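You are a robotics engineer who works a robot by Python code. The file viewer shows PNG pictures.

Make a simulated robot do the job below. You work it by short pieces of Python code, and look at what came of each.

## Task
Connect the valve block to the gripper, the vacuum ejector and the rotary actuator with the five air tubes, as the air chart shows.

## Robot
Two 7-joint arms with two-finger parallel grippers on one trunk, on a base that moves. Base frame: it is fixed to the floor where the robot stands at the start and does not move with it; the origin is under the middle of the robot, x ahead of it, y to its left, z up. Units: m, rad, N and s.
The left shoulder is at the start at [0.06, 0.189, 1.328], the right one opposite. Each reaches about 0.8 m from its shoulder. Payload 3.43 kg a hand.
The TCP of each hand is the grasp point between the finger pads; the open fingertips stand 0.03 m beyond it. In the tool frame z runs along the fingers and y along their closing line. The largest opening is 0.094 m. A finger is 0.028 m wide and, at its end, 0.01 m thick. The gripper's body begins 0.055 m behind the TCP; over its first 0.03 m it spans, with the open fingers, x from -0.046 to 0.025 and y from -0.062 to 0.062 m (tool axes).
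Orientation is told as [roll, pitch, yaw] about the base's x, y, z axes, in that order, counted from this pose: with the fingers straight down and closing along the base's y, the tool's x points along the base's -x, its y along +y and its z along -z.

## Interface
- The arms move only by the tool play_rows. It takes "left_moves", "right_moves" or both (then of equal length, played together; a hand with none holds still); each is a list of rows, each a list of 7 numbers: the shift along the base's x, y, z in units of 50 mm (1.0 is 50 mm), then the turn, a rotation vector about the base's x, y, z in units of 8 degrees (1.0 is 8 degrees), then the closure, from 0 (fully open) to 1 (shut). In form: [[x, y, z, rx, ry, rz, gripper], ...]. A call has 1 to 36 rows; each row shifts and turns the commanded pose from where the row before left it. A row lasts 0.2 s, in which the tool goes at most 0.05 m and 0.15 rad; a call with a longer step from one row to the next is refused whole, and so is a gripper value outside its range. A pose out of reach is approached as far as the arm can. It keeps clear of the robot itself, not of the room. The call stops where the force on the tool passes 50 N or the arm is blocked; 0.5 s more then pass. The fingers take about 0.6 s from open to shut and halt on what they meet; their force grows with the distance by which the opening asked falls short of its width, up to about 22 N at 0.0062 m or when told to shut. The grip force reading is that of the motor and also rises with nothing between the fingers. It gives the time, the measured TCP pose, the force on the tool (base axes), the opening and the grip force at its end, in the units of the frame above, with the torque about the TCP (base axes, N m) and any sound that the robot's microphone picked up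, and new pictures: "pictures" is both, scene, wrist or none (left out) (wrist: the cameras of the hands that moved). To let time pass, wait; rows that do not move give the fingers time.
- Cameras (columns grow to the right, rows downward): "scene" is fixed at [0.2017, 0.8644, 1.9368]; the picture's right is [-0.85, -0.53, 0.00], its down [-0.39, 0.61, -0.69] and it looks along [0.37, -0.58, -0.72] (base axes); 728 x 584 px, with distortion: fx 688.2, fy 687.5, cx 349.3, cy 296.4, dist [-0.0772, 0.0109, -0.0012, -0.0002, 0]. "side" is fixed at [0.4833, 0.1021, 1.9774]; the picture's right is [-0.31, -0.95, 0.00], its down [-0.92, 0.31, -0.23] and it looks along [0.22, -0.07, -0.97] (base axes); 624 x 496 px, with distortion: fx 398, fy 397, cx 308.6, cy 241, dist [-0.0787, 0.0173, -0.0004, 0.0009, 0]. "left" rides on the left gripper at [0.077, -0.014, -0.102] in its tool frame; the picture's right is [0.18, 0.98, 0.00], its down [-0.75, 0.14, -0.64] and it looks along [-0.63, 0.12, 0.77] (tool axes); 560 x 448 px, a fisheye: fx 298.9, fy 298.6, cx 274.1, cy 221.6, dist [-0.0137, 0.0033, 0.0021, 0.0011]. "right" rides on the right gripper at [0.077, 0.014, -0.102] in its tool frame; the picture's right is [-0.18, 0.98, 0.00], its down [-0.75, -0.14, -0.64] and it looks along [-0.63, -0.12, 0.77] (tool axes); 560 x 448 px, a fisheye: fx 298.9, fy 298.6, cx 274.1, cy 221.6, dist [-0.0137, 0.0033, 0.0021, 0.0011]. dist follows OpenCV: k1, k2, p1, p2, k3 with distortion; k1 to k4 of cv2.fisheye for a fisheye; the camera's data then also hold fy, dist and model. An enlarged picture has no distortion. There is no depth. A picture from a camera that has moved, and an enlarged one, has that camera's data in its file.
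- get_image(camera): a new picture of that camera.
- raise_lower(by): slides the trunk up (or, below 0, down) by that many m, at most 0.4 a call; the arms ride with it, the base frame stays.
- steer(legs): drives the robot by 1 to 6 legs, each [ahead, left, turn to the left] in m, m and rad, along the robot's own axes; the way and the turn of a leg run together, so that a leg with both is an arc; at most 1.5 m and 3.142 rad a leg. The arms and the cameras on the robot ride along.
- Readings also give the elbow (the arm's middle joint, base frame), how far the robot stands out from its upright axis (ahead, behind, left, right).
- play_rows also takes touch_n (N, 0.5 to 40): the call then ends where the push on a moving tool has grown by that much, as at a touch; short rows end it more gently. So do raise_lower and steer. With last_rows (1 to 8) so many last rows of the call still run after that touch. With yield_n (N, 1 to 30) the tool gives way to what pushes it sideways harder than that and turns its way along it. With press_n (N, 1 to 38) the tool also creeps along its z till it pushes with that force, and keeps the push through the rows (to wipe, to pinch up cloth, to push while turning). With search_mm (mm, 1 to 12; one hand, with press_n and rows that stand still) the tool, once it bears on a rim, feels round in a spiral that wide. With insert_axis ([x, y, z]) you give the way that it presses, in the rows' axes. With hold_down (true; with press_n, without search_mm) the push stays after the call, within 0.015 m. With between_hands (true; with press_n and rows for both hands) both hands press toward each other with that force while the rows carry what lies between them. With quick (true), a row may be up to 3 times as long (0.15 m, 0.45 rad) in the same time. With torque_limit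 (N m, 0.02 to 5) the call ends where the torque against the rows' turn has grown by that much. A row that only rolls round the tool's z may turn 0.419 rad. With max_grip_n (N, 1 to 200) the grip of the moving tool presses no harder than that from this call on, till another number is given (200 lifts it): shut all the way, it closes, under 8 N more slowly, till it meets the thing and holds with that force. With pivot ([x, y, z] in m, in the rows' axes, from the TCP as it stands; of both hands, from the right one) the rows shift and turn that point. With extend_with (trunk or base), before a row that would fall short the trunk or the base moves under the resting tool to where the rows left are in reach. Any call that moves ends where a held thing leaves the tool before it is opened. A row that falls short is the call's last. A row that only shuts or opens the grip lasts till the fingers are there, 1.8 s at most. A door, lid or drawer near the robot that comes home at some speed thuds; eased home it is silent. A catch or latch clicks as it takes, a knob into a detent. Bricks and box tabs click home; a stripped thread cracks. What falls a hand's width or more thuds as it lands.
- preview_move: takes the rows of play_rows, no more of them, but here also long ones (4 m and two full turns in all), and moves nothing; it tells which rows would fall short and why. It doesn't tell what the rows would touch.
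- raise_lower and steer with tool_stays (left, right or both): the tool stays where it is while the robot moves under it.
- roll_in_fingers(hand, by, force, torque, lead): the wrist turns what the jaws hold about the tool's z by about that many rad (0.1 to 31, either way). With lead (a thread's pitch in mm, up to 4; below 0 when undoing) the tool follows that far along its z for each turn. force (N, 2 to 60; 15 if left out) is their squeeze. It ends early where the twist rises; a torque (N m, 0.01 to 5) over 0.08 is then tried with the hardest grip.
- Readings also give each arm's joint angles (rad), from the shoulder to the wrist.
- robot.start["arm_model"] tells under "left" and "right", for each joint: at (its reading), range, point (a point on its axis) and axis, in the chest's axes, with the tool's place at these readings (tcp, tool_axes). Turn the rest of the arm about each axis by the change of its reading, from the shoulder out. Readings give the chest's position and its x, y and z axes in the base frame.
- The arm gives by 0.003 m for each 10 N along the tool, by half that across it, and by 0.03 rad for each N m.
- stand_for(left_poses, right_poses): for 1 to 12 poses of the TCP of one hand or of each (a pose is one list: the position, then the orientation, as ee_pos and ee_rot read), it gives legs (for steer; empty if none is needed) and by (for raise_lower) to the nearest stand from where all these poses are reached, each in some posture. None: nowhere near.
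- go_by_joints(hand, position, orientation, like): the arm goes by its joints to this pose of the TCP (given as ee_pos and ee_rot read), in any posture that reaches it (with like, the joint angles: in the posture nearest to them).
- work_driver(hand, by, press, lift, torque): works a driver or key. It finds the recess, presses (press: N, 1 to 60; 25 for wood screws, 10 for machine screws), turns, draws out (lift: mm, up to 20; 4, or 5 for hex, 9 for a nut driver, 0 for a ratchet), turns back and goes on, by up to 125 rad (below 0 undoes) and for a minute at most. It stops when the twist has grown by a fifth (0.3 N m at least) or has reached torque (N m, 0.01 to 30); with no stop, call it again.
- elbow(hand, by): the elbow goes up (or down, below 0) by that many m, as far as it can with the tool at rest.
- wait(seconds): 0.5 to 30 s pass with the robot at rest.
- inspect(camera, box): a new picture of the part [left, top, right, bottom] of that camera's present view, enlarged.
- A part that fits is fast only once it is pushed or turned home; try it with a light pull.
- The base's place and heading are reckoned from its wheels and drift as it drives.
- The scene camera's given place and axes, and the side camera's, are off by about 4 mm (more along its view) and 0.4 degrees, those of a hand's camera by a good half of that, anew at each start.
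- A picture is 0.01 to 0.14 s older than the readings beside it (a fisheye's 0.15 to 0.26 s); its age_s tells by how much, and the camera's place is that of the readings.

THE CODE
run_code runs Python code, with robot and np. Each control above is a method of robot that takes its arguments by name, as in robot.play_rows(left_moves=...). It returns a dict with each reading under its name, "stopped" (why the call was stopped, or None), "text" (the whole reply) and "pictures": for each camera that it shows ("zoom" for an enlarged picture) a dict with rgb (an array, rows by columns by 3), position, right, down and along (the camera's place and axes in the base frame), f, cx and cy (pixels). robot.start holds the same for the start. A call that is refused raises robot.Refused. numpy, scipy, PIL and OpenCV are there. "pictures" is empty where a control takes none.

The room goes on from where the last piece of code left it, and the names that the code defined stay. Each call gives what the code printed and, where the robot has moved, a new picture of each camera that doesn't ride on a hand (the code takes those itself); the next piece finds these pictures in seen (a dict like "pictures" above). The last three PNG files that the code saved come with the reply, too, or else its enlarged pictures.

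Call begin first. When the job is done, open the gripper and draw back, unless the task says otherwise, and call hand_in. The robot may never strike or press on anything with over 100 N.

Request:
begin()

```text
The code runs in /workdir/runs/start0.
clock: 0.0
left_ee_pos: [0.3469, 0.2262, 1.2021]
left_ee_rot: [0.001, 0.002, -0.001]
left_force: [-0.8, -0.1, -0.2]
left_torque: [-0.01, 0.01, -0.01]
left_grip_width: 0.0939
left_gripper_force: 0.1
left_joint angles: [0.131, 0.103, 0.318, 2.152, 0.0, 0.569, -0.131]
left_elbow: [0.1715, 0.2052, 1.6181]
right_ee_pos: [0.3313, -0.1111, 1.1485]
right_ee_rot: [0.0, 0.002, 0.0]
right_force: [-0.6, 0.6, 0.7]
right_torque: [-0.04, 0.0, -0.01]
right_grip_width: 0.094
right_gripper_force: 0.0
right_joint angles: [-0.278, 0.215, 0.386, 2.173, 0.0, 0.368, 0.278]
right_elbow: [0.2082, -0.1446, 1.5944]
trunk travel left (down, up): [-0.9, 0.09]
robot x, y, heading: [-0.0037, 0.0007, 0.003]
stands out: [0.394, 0.23, 0.289, 0.269]
chest position: [0.0027, 0.0001, 1.3281]
chest axes: [[1.0, 0.0, -0.0011], [0.0, 1.0, -0.0003], [0.0011, 0.0003, 1.0]]
at 0 s; pictures: scene, side
```

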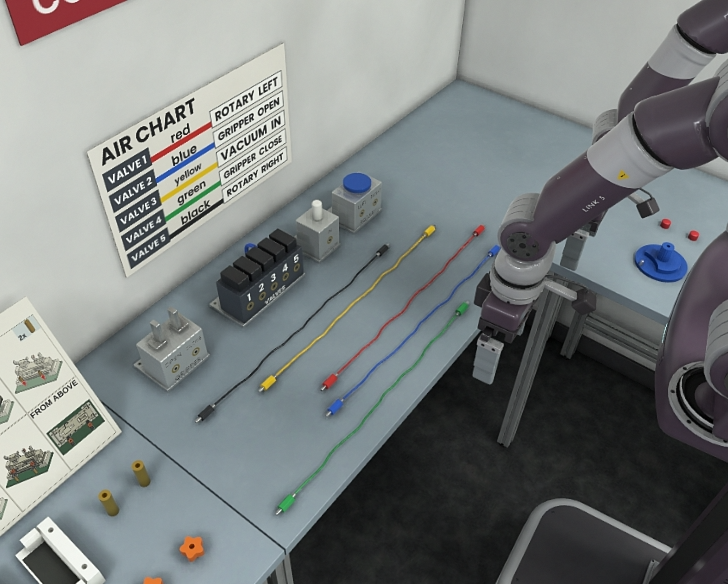

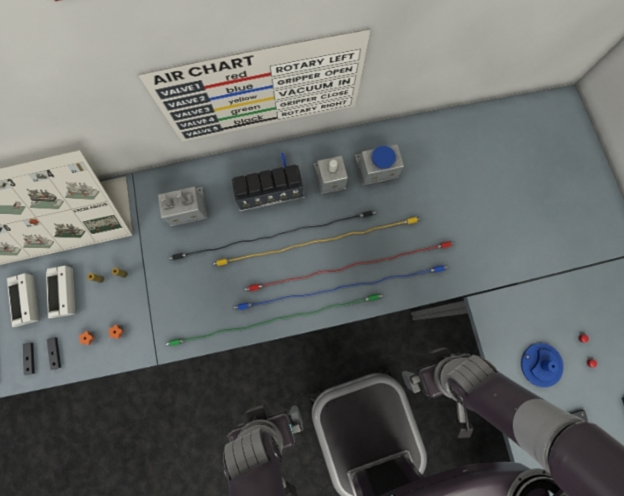

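```python
from PIL import Image
import cv2, json
def save(rgb,name): Image.fromarray(np.asarray(rgb).astype(np.uint8)).save(name)
print(robot.start.keys())
print({k:v for k,v in robot.start['pictures']['scene'].items() if k!='rgb'})
print({k:v for k,v in robot.start['pictures']['side'].items() if k!='rgb'})
print(robot.start['arm_model'])
r=robot.inspect(camera='scene',box=[80,30,320,280]); save(r['pictures']['zoom']['rgb'],'a.png')
r=robot.inspect(camera='scene',box=[200,160,400,340]); save(r['pictures']['zoom']['rgb'],'b.png')
r=robot.inspect(camera='scene',box=[120,290,290,440]); save(r['pictures']['zoom']['rgb'],'c.png')
print({k:v for k,v in r['pictures']['zoom'].items() if k!='rgb'})
```

```text
dict_keys(['stopped', 'text', 'clock', 'left_ee_pos', 'left_ee_rot', 'left_force', 'left_torque', 'left_grip_width', 'left_gripper_force', 'left_joint angles', 'left_elbow', 'right_ee_pos', 'right_ee_rot', 'right_force', 'right_torque', 'right_grip_width', 'right_gripper_force', 'right_joint angles', 'right_elbow', 'trunk travel left (down, up)', 'robot x, y, heading', 'stands out', 'chest position', 'chest axes', 'pictures', 'arm_model'])
{'position': array([0.2017, 0.8644, 1.9368]), 'right': array([-0.8456, -0.5338,  0.    ]), 'down': array([-0.3855,  0.6106, -0.6917]), 'along': array([ 0.3693, -0.5849, -0.7221]), 'f': 688.2, 'cx': 349.3, 'cy': 296.4, 'fy': 687.5, 'dist': array([-0.0772,  0.0109, -0.0012, -0.0002,  0.    ]), 'model': 'radial', 'age_s': 0.043}
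{'position': array([0.4833, 0.1021, 1.9774]), 'right': array([-0.3139, -0.9494,  0.    ]), 'down': array([-0.9236,  0.3054, -0.2316]), 'along': array([ 0.2199, -0.0727, -0.9728]), 'f': 398.0, 'cx': 308.6, 'cy': 241.0, 'fy': 397.0, 'dist': array([-0.0787,  0.0173, -0.0004,  0.0009,  0.    ]), 'model': 'radial', 'age_s': 0.045}
{'left': {'at': [0.13038, 0.10297, 0.31765, 2.15147, 0.0, 0.5695, -0.13038], 'range': [[-2.25147, 2.25147], [-0.31416, 2.70526], [-0.45379, 1.65806], [0.03491, 2.56563], [-2.86234, 2.86234], [-2.00713, 0.95993], [-3.00197, 3.00197]], 'point': [[0.0587, 0.1884, -0.0995], [0.0586, 0.1884, 0.0005], [0.0746, 0.1905, 0.1585], [0.1701, 0.203, 0.2893], [0.2454, 0.2128, 0.2352], [0.3439, 0.2258, 0.0805], [0.344, 0.2258, 0.0105]], 'axis': [[-0.0011, -0.0003, 1.0], [-0.1299, 0.9915, 0.0002], [-0.1299, 0.9915, 0.0002], [-0.1299, 0.9915, 0.0002], [-0.5356, -0.0703, 0.8415], [-0.1299, 0.9915, 0.0002], [-0.0011, -0.0003, 1.0]], 'slides': [False, False, False, False, False, False, False], 'tcp': [0.3441, 0.2258, -0.1245], 'tool_axes': [[-1.0, 0.0001, -0.0011], [0.0001, 1.0, 0.0003], [0.0011, 0.0003, -1.0]]}, 'right': {'at': [-0.27821, 0.21433, 0.38519, 2.17381, -0.00017, 0.36809, 0.27838], 'range': [[-2.25147, 2.25147], [-0.31416, 2.70526], [-0.45379, 1.65806], [0.03491, 2.56563], [-2.86234, 2.86234], [-2.00713, 0.95993], [-3.00197, 3.00197]], 'point': [[0.0587, -0.1892, -0.0996], [0.0586, -0.1893, 0.0004], [0.0909, -0.18, 0.1556], [0.2044, -0.1476, 0.2672], [0.2656, -0.1301, 0.199], [0.3294, -0.1119, 0.0275], [0.3295, -0.1119, -0.0425]], 'axis': [[0.0011, 0.0003, -1.0], [-0.2746, 0.9616, 0.0], [-0.2746, 0.9616, 0.0], [-0.2746, 0.9616, 0.0], [0.3471, 0.0992, -0.9326], [-0.2747, 0.9615, 0.0], [0.0012, 0.0003, -1.0]], 'slides': [False, False, False, False, False, False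, False], 'tcp': [0.3297, -0.1118, -0.1775], 'tool_axes': [[-1.0, 0.0, -0.0012], [0.0, 1.0, 0.0003], [0.0012, 0.0003, -1.0]]}}
{'position': array([0.2017, 0.8644, 1.9368]), 'right': array([-0.8456, -0.5338,  0.    ]), 'down': array([-0.3855,  0.6106, -0.6917]), 'along': array([ 0.3693, -0.5849, -0.7221]), 'f': 2629.1, 'cx': 920.5, 'cy': 24.4, 'age_s': 0.043}
at 0 s; pictures: a.png, b.png, c.png
```

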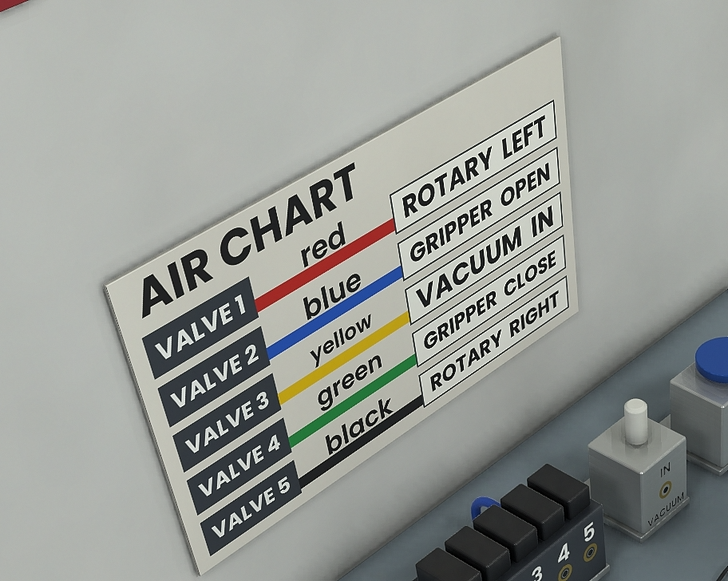

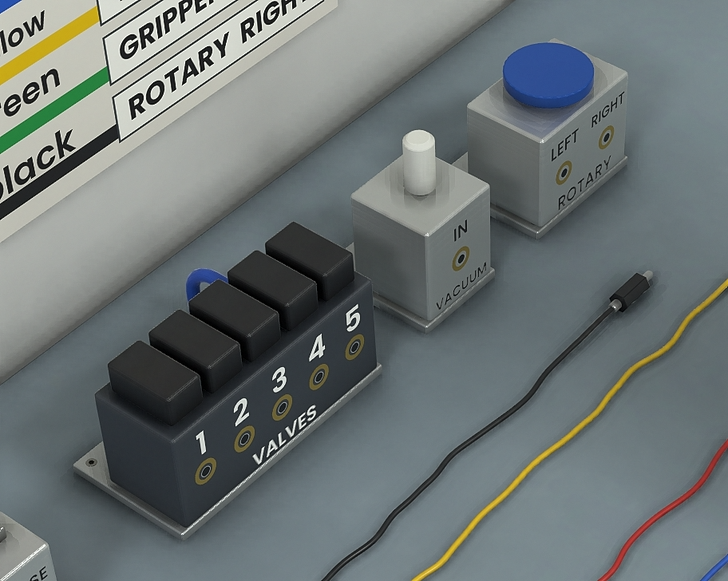

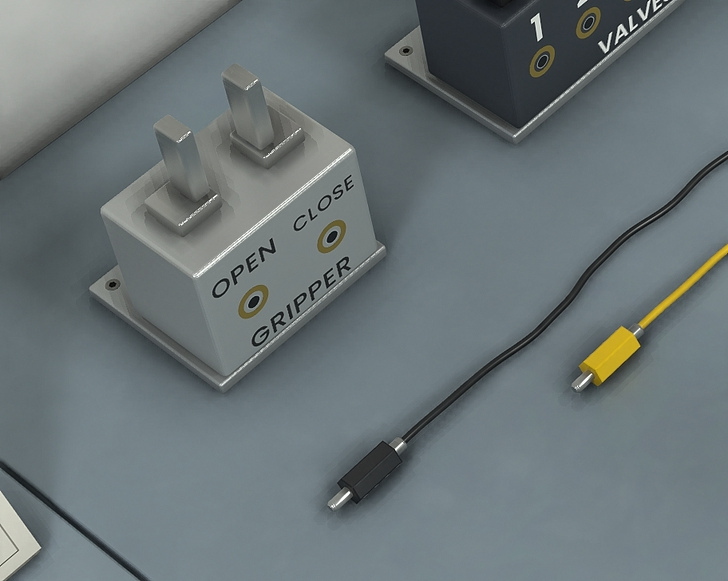

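```python
def ray(p,uv):
    u,v=uv
    fy=p.get('fy',p['f'])
    K=np.array([[p['f'],0,p['cx']],[0,fy,p['cy']],[0,0,1.]])
    pt=np.array([[[u,v]]],float)
    if p.get('dist') is None:
        x,y=(u-p['cx'])/p['f'],(v-p['cy'])/fy
    elif p['model']=='radial':
        x,y=cv2.undistortPoints(pt,K,np.array(p['dist'],float))[0,0]
    else:
        x,y=cv2.fisheye.undistortPoints(pt,K,np.array(p['dist'],float)[:4])[0,0]
    d=x*np.array(p['right'])+y*np.array(p['down'])+np.array(p['along'])
    return np.array(p['position'],float),d/np.linalg.norm(d)
def proj(p,X):
    X=np.atleast_2d(np.array(X,float))-np.array(p['position'])
    C=np.stack([X@np.array(p['right']),X@np.array(p['down']),X@np.array(p['along'])],1)
    fy=p.get('fy',p['f'])
    K=np.array([[p['f'],0,p['cx']],[0,fy,p['cy']],[0,0,1.]])
    if p.get('dist') is None:
        o=np.stack([C[:,0]/C[:,2]*p['f']+p['cx'],C[:,1]/C[:,2]*fy+p['cy']],1)
    elif p['model']=='radial':
        o=cv2.projectPoints(C,np.zeros(3),np.zeros(3),K,np.array(p['dist'],float))[0][:,0]
    else:
        o=cv2.fisheye.projectPoints(C[None],np.zeros(3),np.zeros(3),K,np.array(p['dist'],float)[:4])[0][0]
    return o
def tri(*obs):
    A=np.zeros((3,3));b=np.zeros(3);rs=[]
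    for p,uv in obs:
        o,d=ray(p,uv);M=np.eye(3)-np.outer(d,d);A+=M;b+=M@o;rs.append((o,M))
    X=np.linalg.solve(A,b)
    return X,[float(np.linalg.norm(M@(X-o))) for o,M in rs]
def onz(p,uv,z):
    o,d=ray(p,uv);return o+d*(z-o[2])/d[2]
def zoom(cam,box,name=None):
    z=robot.inspect(camera=cam,box=[int(b) for b in box])['pictures']['zoom']
    if name: save(z['rgb'],name)
    return z
np.set_printoptions(precision=4,suppress=True,linewidth=160)
Zs1=zoom('side',[150,140,290,280],'a.png')
Zs2=zoom('side',[290,130,460,310],'b.png')
Zs3=zoom('side',[155,240,295,360],'c.png')
Zc1=zoom('scene',[200,160,400,340]);Zc2=zoom('scene',[120,290,290,440])
for z in (Zs1,Zs2,Zs3): print(z['rgb'].shape)
```

```text
(497, 624, 3)
(497, 624, 3)
(497, 624, 3)
at 0 s; pictures: a.png, b.png, c.png
```

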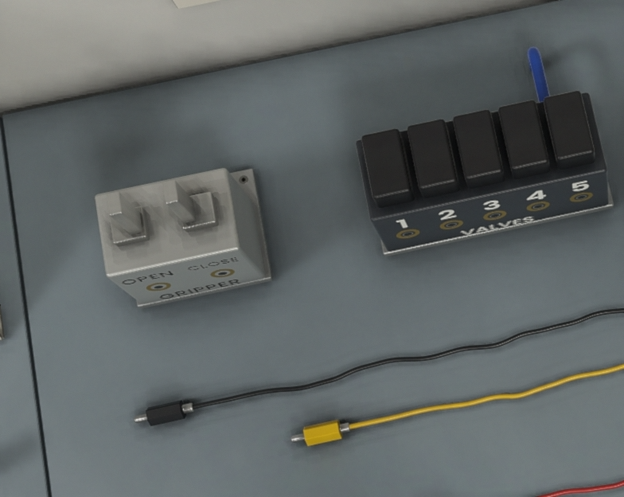

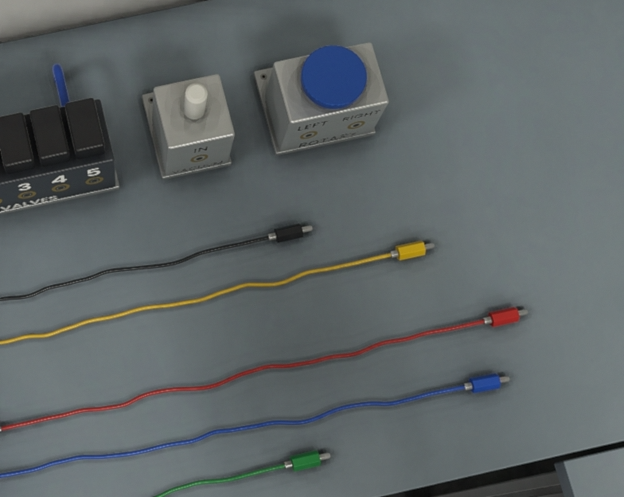

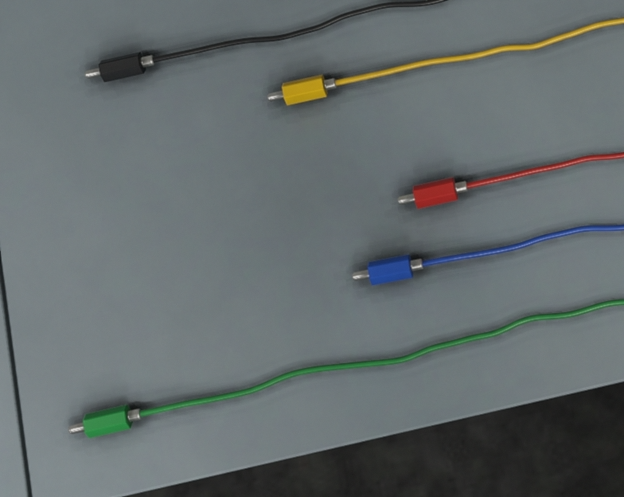

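```python
P={}
pairs={'G_open':((Zc2,(253,301)),(Zs1,(158,287))),'G_close':((Zc2,(331,237)),(Zs1,(223,273))),
'V1':((Zc1,(205,471)),(Zs1,(407,234))),'V2':((Zc1,(244,438)),(Zs1,(451,224))),'V3':((Zc1,(282,407)),(Zs1,(494,215))),'V4':((Zc1,(319,376)),(Zs1,(538,206))),'V5':((Zc1,(354,347)),(Zs1,(581,197))),
'Vac':((Zc1,(460,258)),(Zs2,(199,158))),'RL':((Zc1,(563,172)),(Zs2,(309,135))),'RR':((Zc1,(606,137)),(Zs2,(356,125))),
'blkL':((Zc2,(372,471)),(Zs1,(165,412))),'yelL':((Zc2,(610,354)),(Zs1,(322,433))),'blkR':((Zc1,(631,291)),(Zs2,(289,233))),
'blkLtip':((Zc2,(331,506)),(Zs1,(135,419))),'yelLtip':((Zc2,(574,388)),(Zs1,(291,439))),
'Gbase':((Zc2,(224,391)),(Zs1,(138,306))),'Gbase2':((Zc2,(387,251)),(Zs1,(271,279))),'Vbase':((Zc1,(184,538)),(Zs1,(385,255))),'Vbase2':((Zc1,(382,370)),(Zs1,(613,206))),
'Gtop':((Zc2,(196,275)),(Zs1,(107,275))),'Gtop2':((Zc2,(355,149)),(Zs1,(239,249))),
}
for k,o in pairs.items():
    P[k],e=tri(*o);print(k,P[k],np.round(e,4))
S0=robot.start['pictures']['side'];C0=robot.start['pictures']['scene']
pl={'blkL':((205,413),(178,257)),'blkR':((383,249),(366,214)),'yelL':((267,383),(221,263)),'yelR':((430,231),(412,221)),'redL':((329,382),(254,288)),'redR':((479,231),(446,245)),'bluL':((334,407),(243,306)),'bluR':((494,250),(438,269)),'grnL':((286,503),(176,342)),'grnR':((461,309),(374,298))}
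for k,(a,b) in pl.items():
    X,e=tri((C0,a),(S0,b));print(k,X,np.round(e,4))
for uv in [(157,365),(465,297),(133,175),(577,86),(624,256),(505,450)]:
    print(uv,onz(S0,uv,0.8))
```

```text
G_open [0.9045 0.363  0.903 ] [0.0035 0.0035]
G_close [0.9001 0.3105 0.9013] [0.0035 0.0035]
V1 [0.8839 0.1591 0.904 ] [0.0033 0.0033]
V2 [0.8807 0.1226 0.9042] [0.0031 0.0031]
V3 [0.8768 0.0869 0.9045] [0.0029 0.0029]
V4 [0.873  0.0505 0.9046] [0.0031 0.0031]
V5 [0.8697 0.0147 0.904 ] [0.0032 0.0032]
Vac [ 0.8586 -0.0982  0.9049] [0.0031 0.0031]
RL [ 0.8466 -0.2175  0.9051] [0.0034 0.0034]
RR [ 0.841  -0.2689  0.9056] [0.003 0.003]
blkL [0.8125 0.3917 0.8647] [0.0022 0.0022]
yelL [0.7557 0.2743 0.8662] [0.003 0.003]
blkR [ 0.7598 -0.169   0.8675] [0.0027 0.0027]
blkLtip [0.8157 0.4171 0.8638] [0.0031 0.0031]
yelLtip [0.7591 0.2999 0.8646] [0.0029 0.0029]
Gbase [0.909  0.3926 0.86  ] [0.0022 0.0022]
Gbase2 [0.8969 0.2808 0.8615] [0.0028 0.0028]
Vbase [0.8875 0.1841 0.8612] [0.003 0.003]
Vbase2 [ 0.8685 -0.0124  0.8607] [0.0028 0.0028]
Gtop [0.9086 0.3873 0.9472] [0.0029 0.0029]
Gtop2 [0.8977 0.285  0.9459] [0.0032 0.0032]
blkL [0.8128 0.3928 0.8625] [0.0047 0.0047]
blkR [ 0.7577 -0.1628  0.8765] [0.0013 0.0013]
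yelL [0.755  0.2774 0.8675] [0.004 0.004]
yelR [ 0.6985 -0.2846  0.8691] [0.0023 0.0023]
redL [0.6578 0.2085 0.8629] [0.0038 0.0038]
redR [ 0.6016 -0.3537  0.8637] [0.003 0.003]
bluL [0.6186 0.252  0.8624] [0.0032 0.0032]
bluR [ 0.5423 -0.302   0.8715] [0.0018 0.0018]
grnL [0.5813 0.4581 0.8585] [0.0033 0.0033]
grnR [ 0.5259 -0.1014  0.8641] [0.0041 0.0041]
(157, 365) [0.5368 0.5451 0.8   ]
(465, 297) [ 0.4399 -0.3741  0.8   ]
(133, 175) [1.1356 0.4834 0.8   ]
(577, 86) [ 0.9865 -1.0581  0.8   ]
(624, 256) [ 0.3909 -0.9138  0.8   ]
(505, 450) [ 0.0049 -0.3177  0.8   ]
at 0 s; pictures: none, as the robot has not moved
```

```python
for uv in [(157,365),(465,297),(133,175),(577,86),(624,256),(505,450),(480,350)]:
    print(uv,onz(S0,uv,0.858))
for z in (0.1,0.2,0.3): print(z,onz(S0,(315,400),z),onz(S0,(390,375),z),onz(C0,(550,500),z),onz(C0,(670,545),z))
print(tri((S0,(318,398)),(C0,(545,503))))
yaw=-0.1
for pitch in (0,-0.35,-0.52):
    L=[[0.885,0.365,0.926,0,pitch,yaw],[0.86,0.016,0.926,0,pitch,yaw],[0.58,0.458,0.89,0,pitch,yaw+1.571],[0.81,0.39,0.89,0,pitch,yaw+1.571]]
    R=[[0.825,-0.267,0.926,0,pitch,yaw],[0.865,0.124,0.926,0,pitch,yaw],[0.526,-0.10,0.89,0,pitch,yaw-1.571],[0.60,-0.354,0.89,0,pitch,yaw-1.571]]
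    try: print(pitch,robot.stand_for(left_poses=L,right_poses=R)['text'])
    except Exception as e: print(e)
l=robot.get_image(camera='left')['pictures']['left'];r=robot.get_image(camera='right')['pictures']['right']
save(np.hstack([l['rgb'],r['rgb']]),'a.png')
print({k:v for k,v in l.items() if k!='rgb'})
zoom('scene',[400,200,728,584],'b.png');zoom('side',[200,280,560,496],'c.png')
```

```text
(157, 365) [0.5342 0.5233 0.858 ]
(465, 297) [ 0.4421 -0.3506  0.858 ]
(133, 175) [1.1035 0.4646 0.858 ]
(577, 86) [ 0.9617 -1.001   0.858 ]
(624, 256) [ 0.3955 -0.8638  0.858 ]
(505, 450) [ 0.0284 -0.2971  0.858 ]
(480, 350) [ 0.2928 -0.3336  0.858 ]
0.1 [0.2018 0.1653 0.1   ] [ 0.1966 -0.1919  0.1   ] [ 0.208  -0.2401  0.1   ] [-0.1354 -0.2856  0.1   ]
0.2 [0.2168 0.1619 0.2   ] [ 0.2119 -0.1763  0.2   ] [ 0.2077 -0.18    0.2   ] [-0.117 -0.223  0.2  ]
0.3 [0.2318 0.1585 0.3   ] [ 0.2272 -0.1606  0.3   ] [ 0.2074 -0.1199  0.3   ] [-0.0987 -0.1604  0.3   ]
(array([0.2506, 0.1258, 0.6679]), [0.039933491424350744, 0.03993349142435076])
0 legs: [[0.375, 0.15, 0.0], [0.0, 0.0, -0.262]]
by: -0.1
-0.35 legs: [[0.375, 0.15, 0.0], [0.0, 0.0, -0.262]]
by: -0.1
-0.52 legs: [[0.3, 0.075, 0.0]]
by: -0.2
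{'position': array([0.269 , 0.21  , 1.3031]), 'right': array([-0.1851,  0.9827, -0.0006]), 'down': array([0.754 , 0.1423, 0.6413]), 'along': array([ 0.6302,  0.1183, -0.7674]), 'f': 298.9, 'cx': 274.1, 'cy': 221.6, 'fy': 298.6, 'dist': array([-0.0137,  0.0033,  0.0021,  0.0011]), 'model': 'fisheye', 'age_s': 0.225}
at 0 s; pictures: scene, side, a.png, b.png, c.png
```

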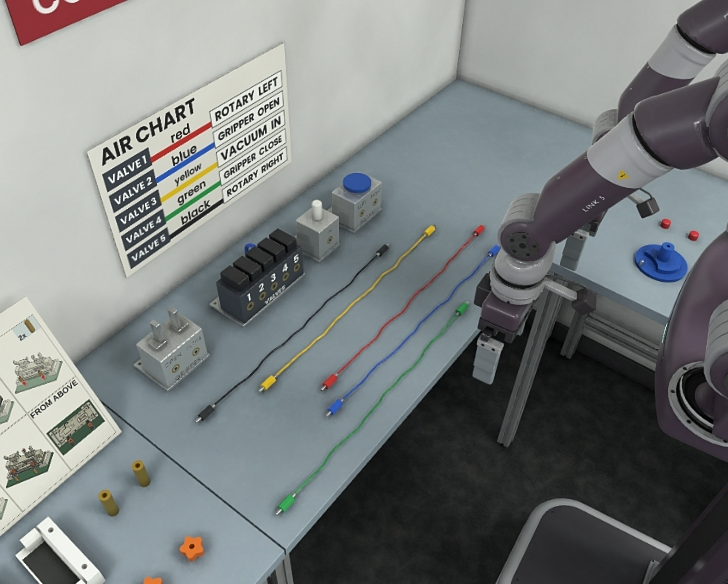

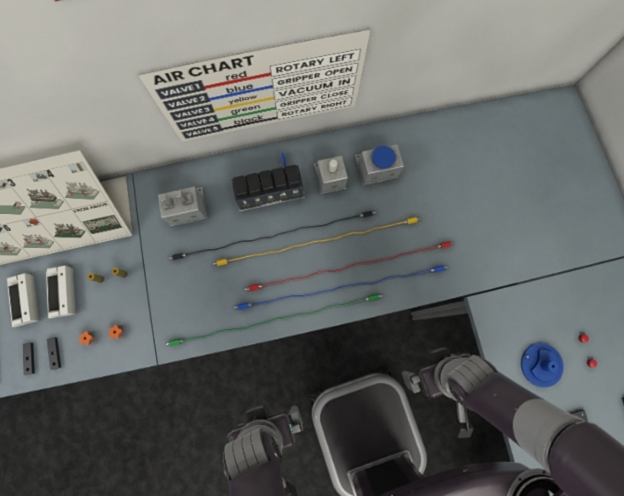

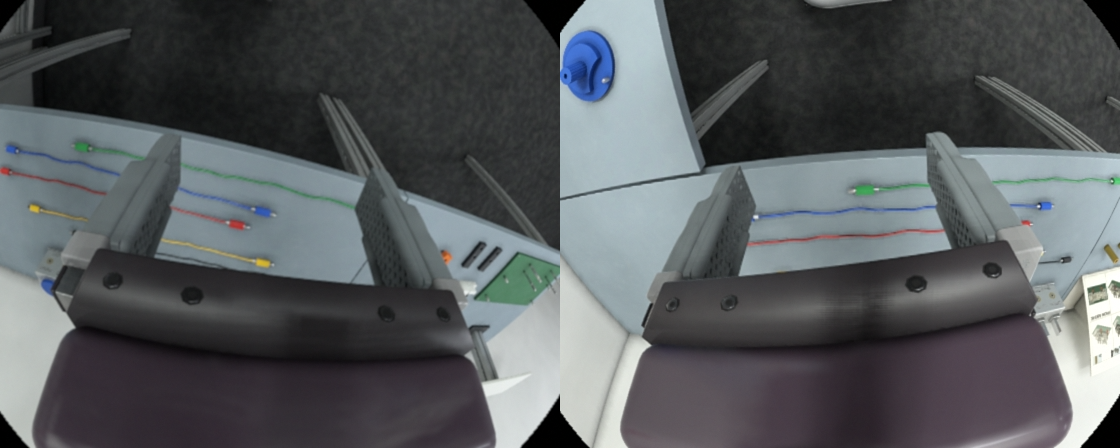

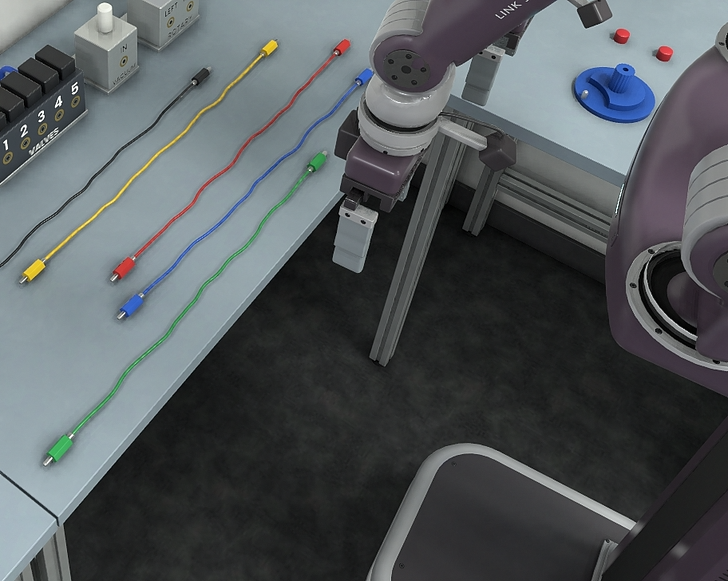

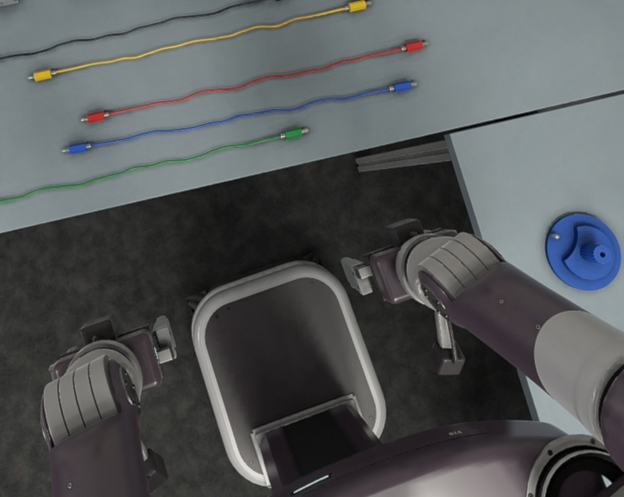

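```python
r=robot.steer(legs=[[0.12,0.092,0.0],[0,0,-0.103],[0.155,0.015,0.0]])
print(r['text'])
```

```text
clock: 3.6
left_ee_pos: [0.6456, 0.2821, 1.2016]
left_ee_rot: [0.001, 0.004, -0.1]
left_force: [-0.2, 0.1, -0.4]
left_torque: [0.01, 0.0, -0.03]
left_grip_width: 0.0939
left_gripper_force: 0.0
left_joint angles: [0.131, 0.101, 0.318, 2.154, 0.0, 0.571, -0.131]
left_elbow: [0.4706, 0.2757, 1.6151]
right_ee_pos: [0.5976, -0.0529, 1.1493]
right_ee_rot: [0.001, 0.002, -0.101]
right_force: [0.6, 1.0, -0.7]
right_torque: [-0.01, -0.05, 0.02]
right_grip_width: 0.094
right_gripper_force: 0.0
right_joint angles: [-0.279, 0.213, 0.386, 2.175, 0.0, 0.37, 0.279]
right_elbow: [0.472, -0.08, 1.596]
trunk travel left (down, up): [-0.9, 0.09]
robot x, y, heading: [0.279, 0.0932, -0.101]
stands out: [0.394, 0.252, 0.289, 0.269]
chest position: [0.2813, 0.0918, 1.3285]
chest axes: [[0.9949, -0.1005, -0.0017], [0.1005, 0.9949, -0.0004], [0.0018, 0.0002, 1.0]]
at 4 s; pictures: scene, side
```

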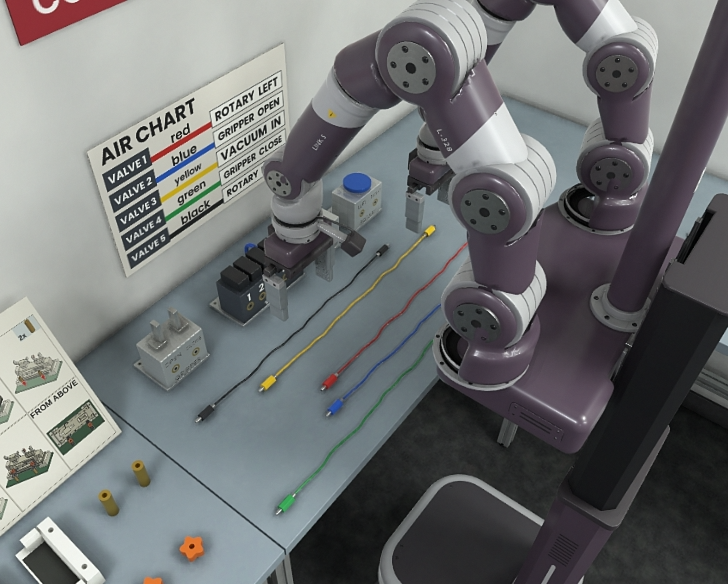

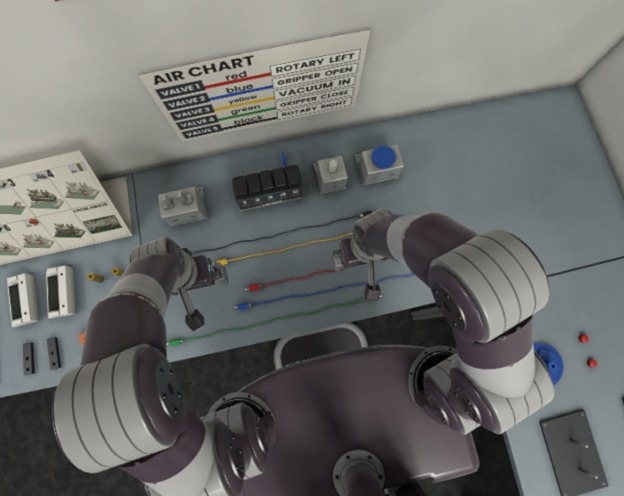

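```python
from scipy.spatial.transform import Rotation as Rot
R0=np.diag([-1.,1,-1])
def Rm(rpy): return Rot.from_euler('xyz',rpy).as_matrix()@R0
def rpy(R): return Rot.from_matrix(R@R0.T).as_euler('xyz')
ST=dict(r); G={'left':0.,'right':0.}
def upd(r):
    for k,v in r.items():
        if k!='pictures': ST[k]=v
    return r
def pose(h): return np.array(ST[h+'_ee_pos'],float),Rm(ST[h+'_ee_rot'])
def show(*hs):
    for h in hs or ('left','right'):
        print(h,'pos',np.array(ST[h+'_ee_pos']),'rot',np.array(ST[h+'_ee_rot']),'F',np.array(ST[h+'_force']),'T',np.array(ST[h+'_torque']),'w',ST[h+'_grip_width'],'gf',ST[h+'_gripper_force'],'q',np.round(ST[h+'_joint angles'],2))
    print(' stopped',ST['stopped'],'chest',ST['chest position'],'t',ST['clock'])
def mkrows(tg,step=0.03,astep=0.12,n=None):
    D={};N=1
    for h,t in tg.items():
        p,R=pose(h);dp=np.array(t[0],float)-p if t[0] is not None else np.zeros(3)
        dr=Rot.from_matrix(t[1]@R.T).as_rotvec() if t[1] is not None else np.zeros(3)
        D[h]=(dp,dr);N=max(N,int(np.ceil(np.linalg.norm(dp)/step)),int(np.ceil(np.linalg.norm(dr)/astep)))
    N=n or N
    return {h+'_moves':[list(map(float,np.r_[dp/N/0.05,dr/N/np.radians(8),G[h]]))]*N for h,(dp,dr) in D.items()}
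def move(step=0.03,astep=0.12,n=None,kw={},**tg):
    rows=mkrows(tg,step,astep,n)
    N=len(next(iter(rows.values())))
    for i in range(0,N,36):
        r=upd(robot.play_rows(**{k:v[i:i+36] for k,v in rows.items()},**kw))
        if r['stopped']: print('STOPPED',r['stopped']);break
    for h,t in tg.items():
        if t[0] is not None and np.linalg.norm(pose(h)[0]-t[0])>0.003 and not r['stopped']: print('SHORT',h,pose(h)[0]-t[0], r['text'][-400:])
    return r
def prev(**tg):
    return robot.preview_move(**mkrows(tg,0.045,0.14))['text']
def grip(kw={},rows=1,**g):
    for h,v in g.items(): G[h]=float(v)
    return upd(robot.play_rows(**{h+'_moves':[[0,0,0,0,0,0,G[h]]]*rows for h in g},**kw))
def img(h): return robot.get_image(camera=h)['pictures'][h]
TH=-0.1002
e1=np.array([np.cos(TH),np.sin(TH),0]);e2=np.array([-np.sin(TH),np.cos(TH),0]);ez=np.array([0,0,1.])
def W(u,v,z): return u*e1+v*e2+z*ez
def U(X): X=np.array(X);return np.array([X@e1,X@e2,X[2]])
for k in ['G_open','G_close','V1','V2','V3','V4','V5','Vac','RL','RR']: print(k,U(P[k]))
PIT=-0.26
Rins=Rm([0,PIT,TH])
for h,vs in (('left',(0.451,0.10)),('right',(0.21,-0.184))):
    for v in vs: print(h,v,prev(**{h:(W(0.845,v,0.925),Rins)}))
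L=[list(W(0.845,0.451,0.925))+[0,PIT,TH],list(W(0.845,0.10,0.925))+[0,PIT,TH],[0.58,0.458,0.89,0,PIT,TH+1.571],[0.81,0.39,0.89,0,PIT,TH+1.571]]
R=[list(W(0.845,0.21,0.925))+[0,PIT,TH],list(W(0.845,-0.184,0.925))+[0,PIT,TH],[0.526,-0.10,0.89,0,PIT,TH-1.571],[0.60,-0.354,0.89,0,PIT,TH-1.571]]
print(robot.stand_for(left_poses=L,right_poses=R)['text'])
```

```text
G_open [0.8637 0.4516 0.903 ]
G_close [0.8646 0.3989 0.9013]
V1 [0.8636 0.2467 0.904 ]
V2 [0.864  0.21   0.9042]
V3 [0.8637 0.1742 0.9045]
V4 [0.8636 0.1376 0.9046]
V5 [0.8639 0.1016 0.904 ]
Vac [ 0.8641 -0.0118  0.9049]
RL [ 0.8641 -0.1317  0.9051]
RR [ 0.8637 -0.1834  0.9056]
left 0.451 every row is in reach
left 0.1 every row is in reach
right 0.21 every row is in reach
right -0.184 every row is in reach
legs: [[0.225, -0.075, 0.0]]
by: 0.0
at 4 s; pictures: scene, side
```

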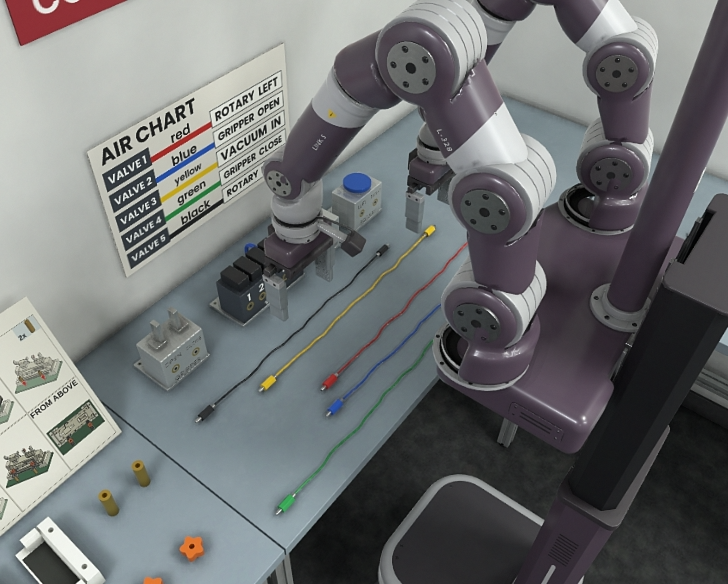

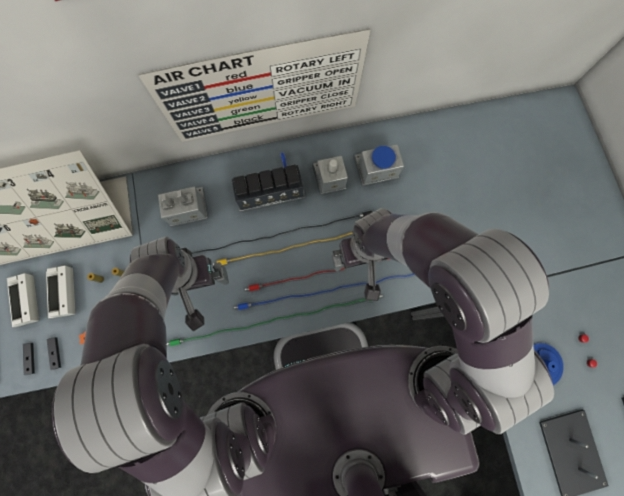

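```python
PL={k:tri((C0,a),(S0,b))[0] for k,(a,b) in pl.items()}
for k,X in PL.items():
    h='left' if k[-1]=='L' else 'right';s=1 if h=='left' else -1
    for pit in (PIT,0):
        print(k,U(X),pit,prev(**{h:([X[0],X[1],0.89],Rm([0,pit,TH+s*1.571]))})[:420])
```

```text
blkL [0.7695 0.4721 0.8625] -0.26 every row is in reach
blkL [0.7695 0.4721 0.8625] 0 every row is in reach
blkR [ 0.7702 -0.0862  0.8765] -0.26 every row is in reach
blkR [ 0.7702 -0.0862  0.8765] 0 every row is in reach
yelL [0.7235 0.3515 0.8675] -0.26 every row is in reach
yelL [0.7235 0.3515 0.8675] 0 every row is in reach
yelR [ 0.7234 -0.2133  0.8691] -0.26 every row is in reach
yelR [ 0.7234 -0.2133  0.8691] 0 every row is in reach
redL [0.6337 0.2733 0.8629] -0.26 every row is in reach
redL [0.6337 0.2733 0.8629] 0 every row is in reach
redR [ 0.634  -0.2918  0.8637] -0.26 every row is in reach
redR [ 0.634  -0.2918  0.8637] 0 every row is in reach
bluL [0.5903 0.3126 0.8624] -0.26 every row is in reach
bluL [0.5903 0.3126 0.8624] 0 every row is in reach
bluR [ 0.5698 -0.2462  0.8715] -0.26 every row is in reach
bluR [ 0.5698 -0.2462  0.8715] 0 every row is in reach
grnL [0.5325 0.514  0.8585] -0.26 every row is in reach
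grnL [0.5325 0.514  0.8585] 0 every row is in reach
grnR [ 0.5334 -0.0482  0.8641] -0.26 right hand would fall short: row 12 (row 12: joint 3, 7 at its end (1 is at the shoulder); short by 0.012 m and 0.07 rad; another posture of the arm reaches the last pose; with extend_with the robot looks for a place from which the rows are in reach)
grnR [ 0.5334 -0.0482  0.8641] 0 every row is in reach
at 4 s; pictures: scene, side
```

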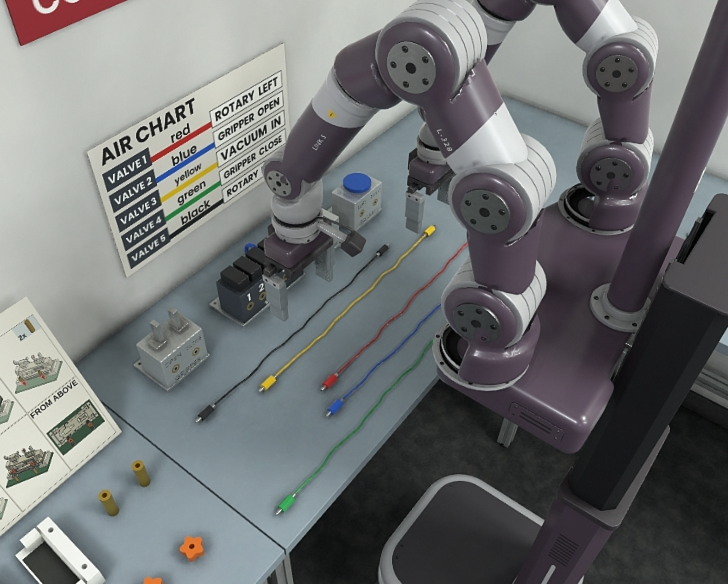

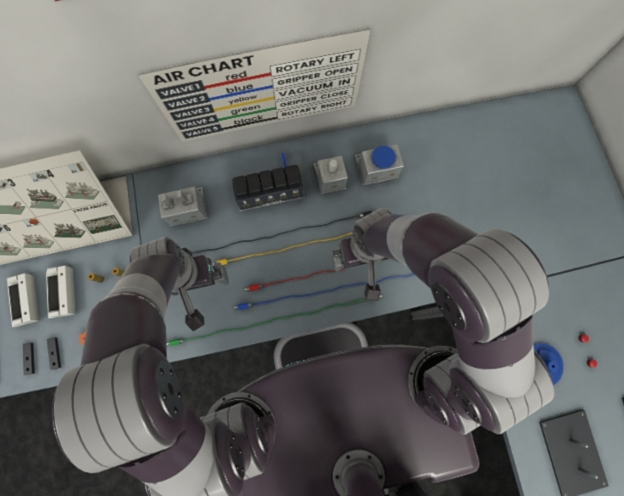

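```python
move(left=(W(0.79,0.425,0.98),Rins),right=(W(0.79,-0.157,0.98),Rins));show()
VIEWS=[]
def snap(h):
    p=img(h);p['tcp'],p['R']=pose(h);p['hand']=h;VIEWS.append(p);return p
def big(p,s=2): return cv2.resize(p['rgb'],None,fx=s,fy=s,interpolation=cv2.INTER_CUBIC)
a=snap('left');b=snap('right');save(big(a),'a.png');save(big(b),'b.png')
print(proj(a,[P['G_open'],P['G_close']]),proj(b,[P['RL'],P['RR']]))
```

```text
left pos [0.8294 0.3418 0.9806] rot [ 0.    -0.259 -0.101] F [ 0.1  0.3 -0.2] T [0.   0.01 0.  ] w 0.0939 gf 0.0 q [ 0.28  0.9   0.52  1.32  0.45  0.17 -0.71]
right pos [ 0.7687 -0.2356  0.9805] rot [ 0.001 -0.264 -0.102] F [ 0.2 -0.4 -0.6] T [-0.02  0.   -0.01] w 0.094 gf 0.0 q [ 0.21  0.85  0.59  1.31  0.42  0.14 -0.62]
 stopped None chest [0.2813, 0.0913, 1.3285] t 6.3
[[298.6693 192.3866]
 [232.91   181.5111]] [[318.8862 186.373 ]
 [253.8642 196.4555]]
at 6 s; pictures: scene, side, a.png, b.png
```

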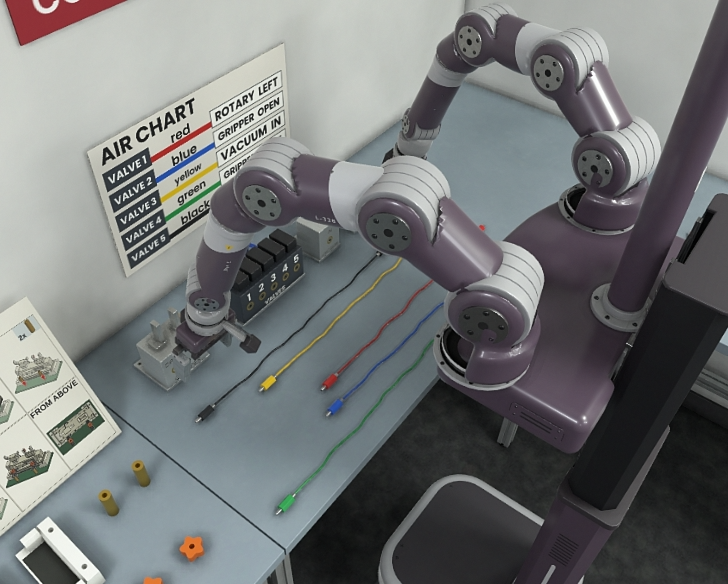

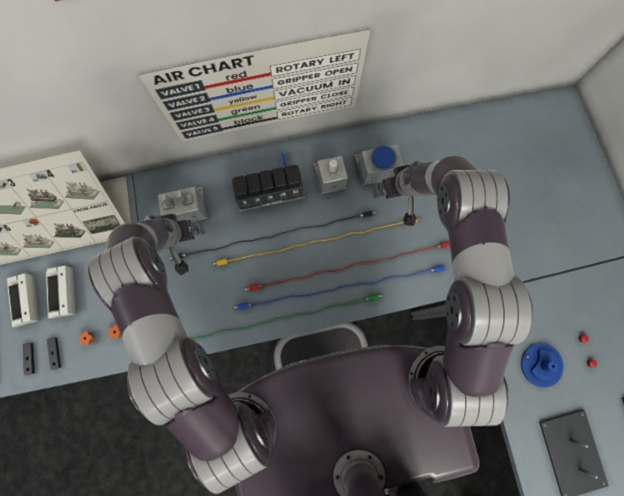

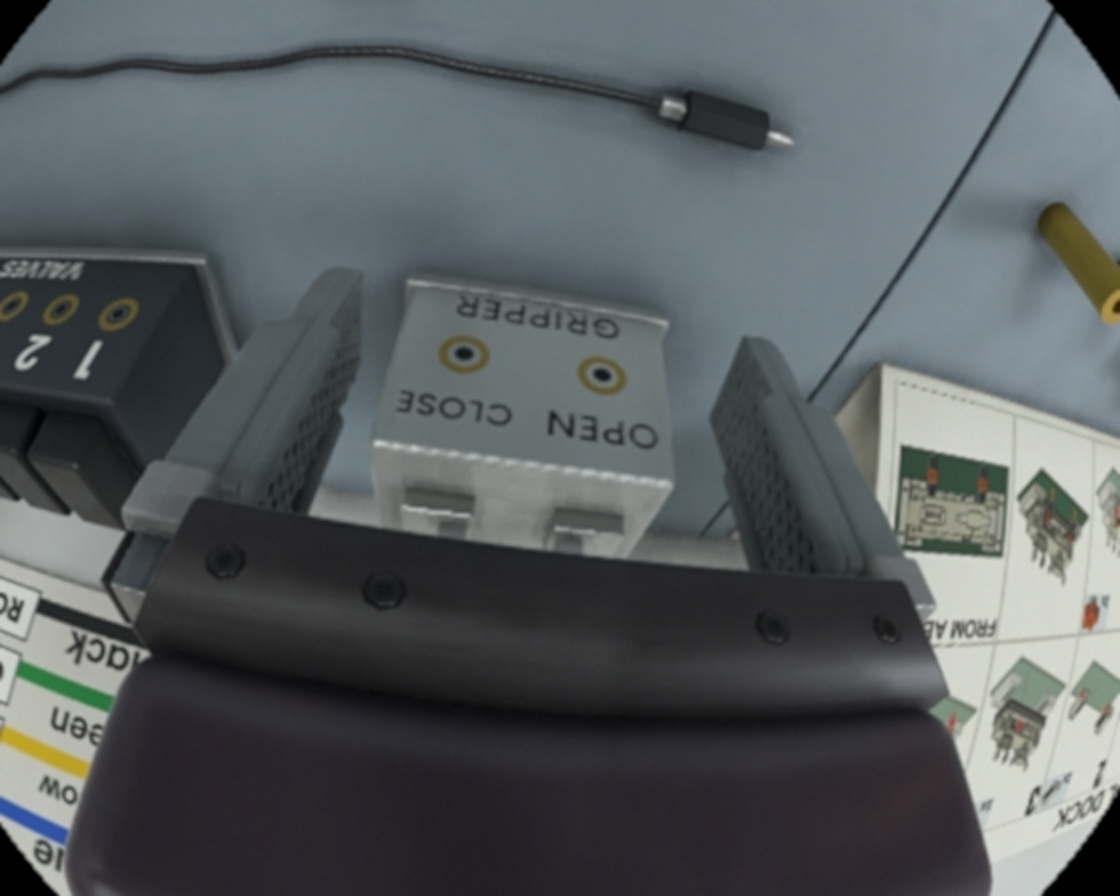

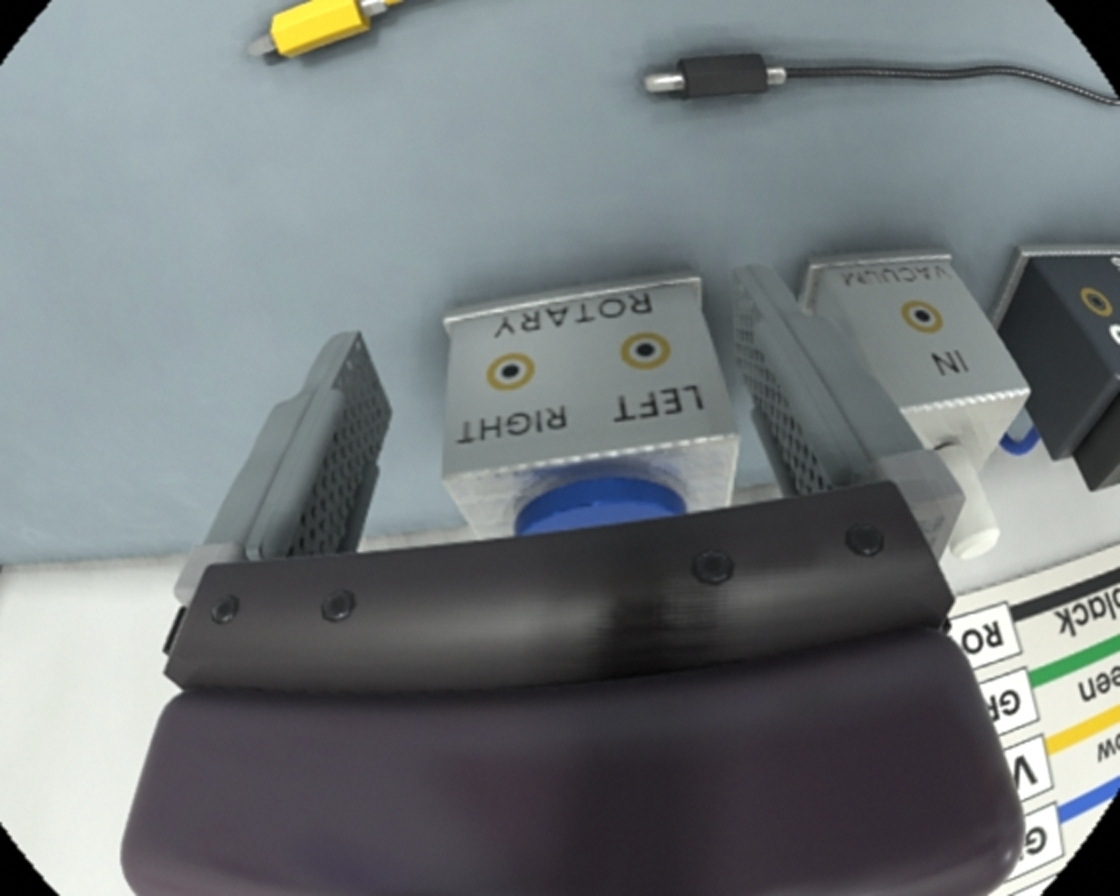

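```python
seqL=[(0.79,0.40,0.94,0,-0.5,0.0),(0.79,0.47,0.96,0,-0.26,-0.5),(0.79,0.36,0.96,0,-0.26,0.5),(0.80,0.30,1.02,0,0.0,0.0),(0.79,0.23,0.95,0,-0.45,0.0),(0.79,0.17,0.97,0,-0.26,0.0),(0.79,0.22,0.97,0.2,-0.26,-0.5),(0.79,0.12,0.96,0,-0.3,0.3),(0.79,0.40,0.98,0,-0.26,0)]
seqR=[(0.79,-0.15,0.94,0,-0.5,0.0),(0.79,-0.2,0.96,0,-0.26,0.5),(0.79,-0.10,0.96,0,-0.26,-0.5),(0.80,-0.08,1.02,0,0.0,0.0),(0.79,-0.02,0.95,0,-0.45,0.0),(0.79,-0.06,0.97,-0.2,-0.26,0.5),(0.79,-0.12,0.97,0,-0.26,0),(0.79,-0.16,0.97,0,-0.15,-0.2),(0.79,-0.02,0.97,0,-0.26,0.1)]
def tgt(s): return (W(*s[:3]),Rm([s[3],s[4],TH+s[5]]))
for sl,sr in zip(seqL,seqR):
    r=move(left=tgt(sl),right=tgt(sr))
    if r['stopped']: break
    robot.wait(seconds=0.5)
    snap('left');snap('right')
for s in [(0.79,0.10,0.96,0,-0.26,0.4),(0.79,0.17,0.95,0,-0.4,0.0),(0.80,0.15,1.0,0,-0.1,-0.2),(0.79,0.02,0.98,0,-0.26,0)]:
    r=move(right=tgt(s));robot.wait(seconds=0.5);snap('right')
show()
th=[cv2.resize(v['rgb'],(280,224)) for v in VIEWS]
while len(th)%6: th.append(th[0]*0)
save(np.vstack([np.hstack(th[i:i+6]) for i in range(0,len(th),6)]),'a.png')
```

```text
SHORT left [-0.0038  0.0013  0.0017] 0.1668, 1.3325]
left joints allow a turn about the tool's z of: [1.92, -5.934]
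right joints allow a turn about the tool's z of: [5.934, -2.094]
trunk travel left (down, up): [-0.9, 0.09]
robot x, y, heading: [0.2788, 0.0932, -0.101]
stands out: [0.55, 0.252, 0.345, 0.33]
chest position: [0.2812, 0.0913, 1.3285]
chest axes: [[0.9949, -0.1005, -0.0018], [0.1005, 0.9949, 0.0], [0.0018, -0.0001, 1.0]]
SHORT left [-0.0022  0.0004  0.0031] 1, 1.4125]
left joints allow a turn about the tool's z of: [4.712, -2.967]
right joints allow a turn about the tool's z of: [5.061, -2.793]
trunk travel left (down, up): [-0.902, 0.088]
robot x, y, heading: [0.2788, 0.0932, -0.101]
stands out: [0.565, 0.252, 0.267, 0.3]
chest position: [0.28, 0.0897, 1.3352]
chest axes: [[0.9949, -0.1004, -0.0018], [0.1004, 0.9949, 0.0007], [0.0017, -0.0008, 1.0]]
SHORT right [-0.0005  0.0026  0.0016] 1.4161]
left joints allow a turn about the tool's z of: [2.618, -4.189]
right joints allow a turn about the tool's z of: [2.967, -5.76]
trunk travel left (down, up): [-0.901, 0.089]
robot x, y, heading: [0.2788, 0.0932, -0.101]
stands out: [0.553, 0.252, 0.344, 0.265]
chest position: [0.2807, 0.0918, 1.3347]
chest axes: [[0.9949, -0.1005, -0.0024], [0.1005, 0.9949, -0.0004], [0.0024, 0.0002, 1.0]]
SHORT right [ 0.0029 -0.0007 -0.0014]  0.543, 0.831, -0.098, 0.653, 0.73]
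right_elbow: [0.5937, 0.0008, 1.3837]
right joints allow a turn about the tool's z of: [2.269, -3.665]
trunk travel left (down, up): [-0.9, 0.09]
robot x, y, heading: [0.2788, 0.0932, -0.101]
stands out: [0.575, 0.252, 0.345, 0.276]
chest position: [0.2806, 0.0931, 1.3354]
chest axes: [[0.9949, -0.1005, -0.0026], [0.1005, 0.9949, -0.0008], [0.0027, 0.0006, 1.0]]
SHORT right [-0.002   0.0008  0.0026] , 0.817, 1.115, -0.272, 0.19, 0.48]
right_elbow: [0.5859, -0.0739, 1.4115]
right joints allow a turn about the tool's z of: [2.618, -4.189]
trunk travel left (down, up): [-0.9, 0.09]
robot x, y, heading: [0.2788, 0.0932, -0.101]
stands out: [0.55, 0.252, 0.344, 0.266]
chest position: [0.2801, 0.0931, 1.3354]
chest axes: [[0.9949, -0.1005, -0.0023], [0.1005, 0.9949, -0.0008], [0.0023, 0.0006, 1.0]]
left pos [0.8237 0.3194 0.9803] rot [-0.009 -0.261 -0.1  ] F [-0.7  0.6  0.4] T [ 0.   -0.01  0.  ] w 0.0939 gf 0.0 q [ 0.23  0.69  1.05  0.88  0.25  0.27 -0.46]
right pos [ 0.786  -0.0583  0.9826] rot [ 0.005 -0.258 -0.102] F [ 0.2 -0.2  1.3] T [-0.01  0.   -0.01] w 0.094 gf 0.2 q [-0.22  0.77  0.82  1.12 -0.27  0.19  0.48]
 stopped None chest [0.2801, 0.0931, 1.3354] t 35.4
at 36 s; pictures: scene, side, a.png
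```

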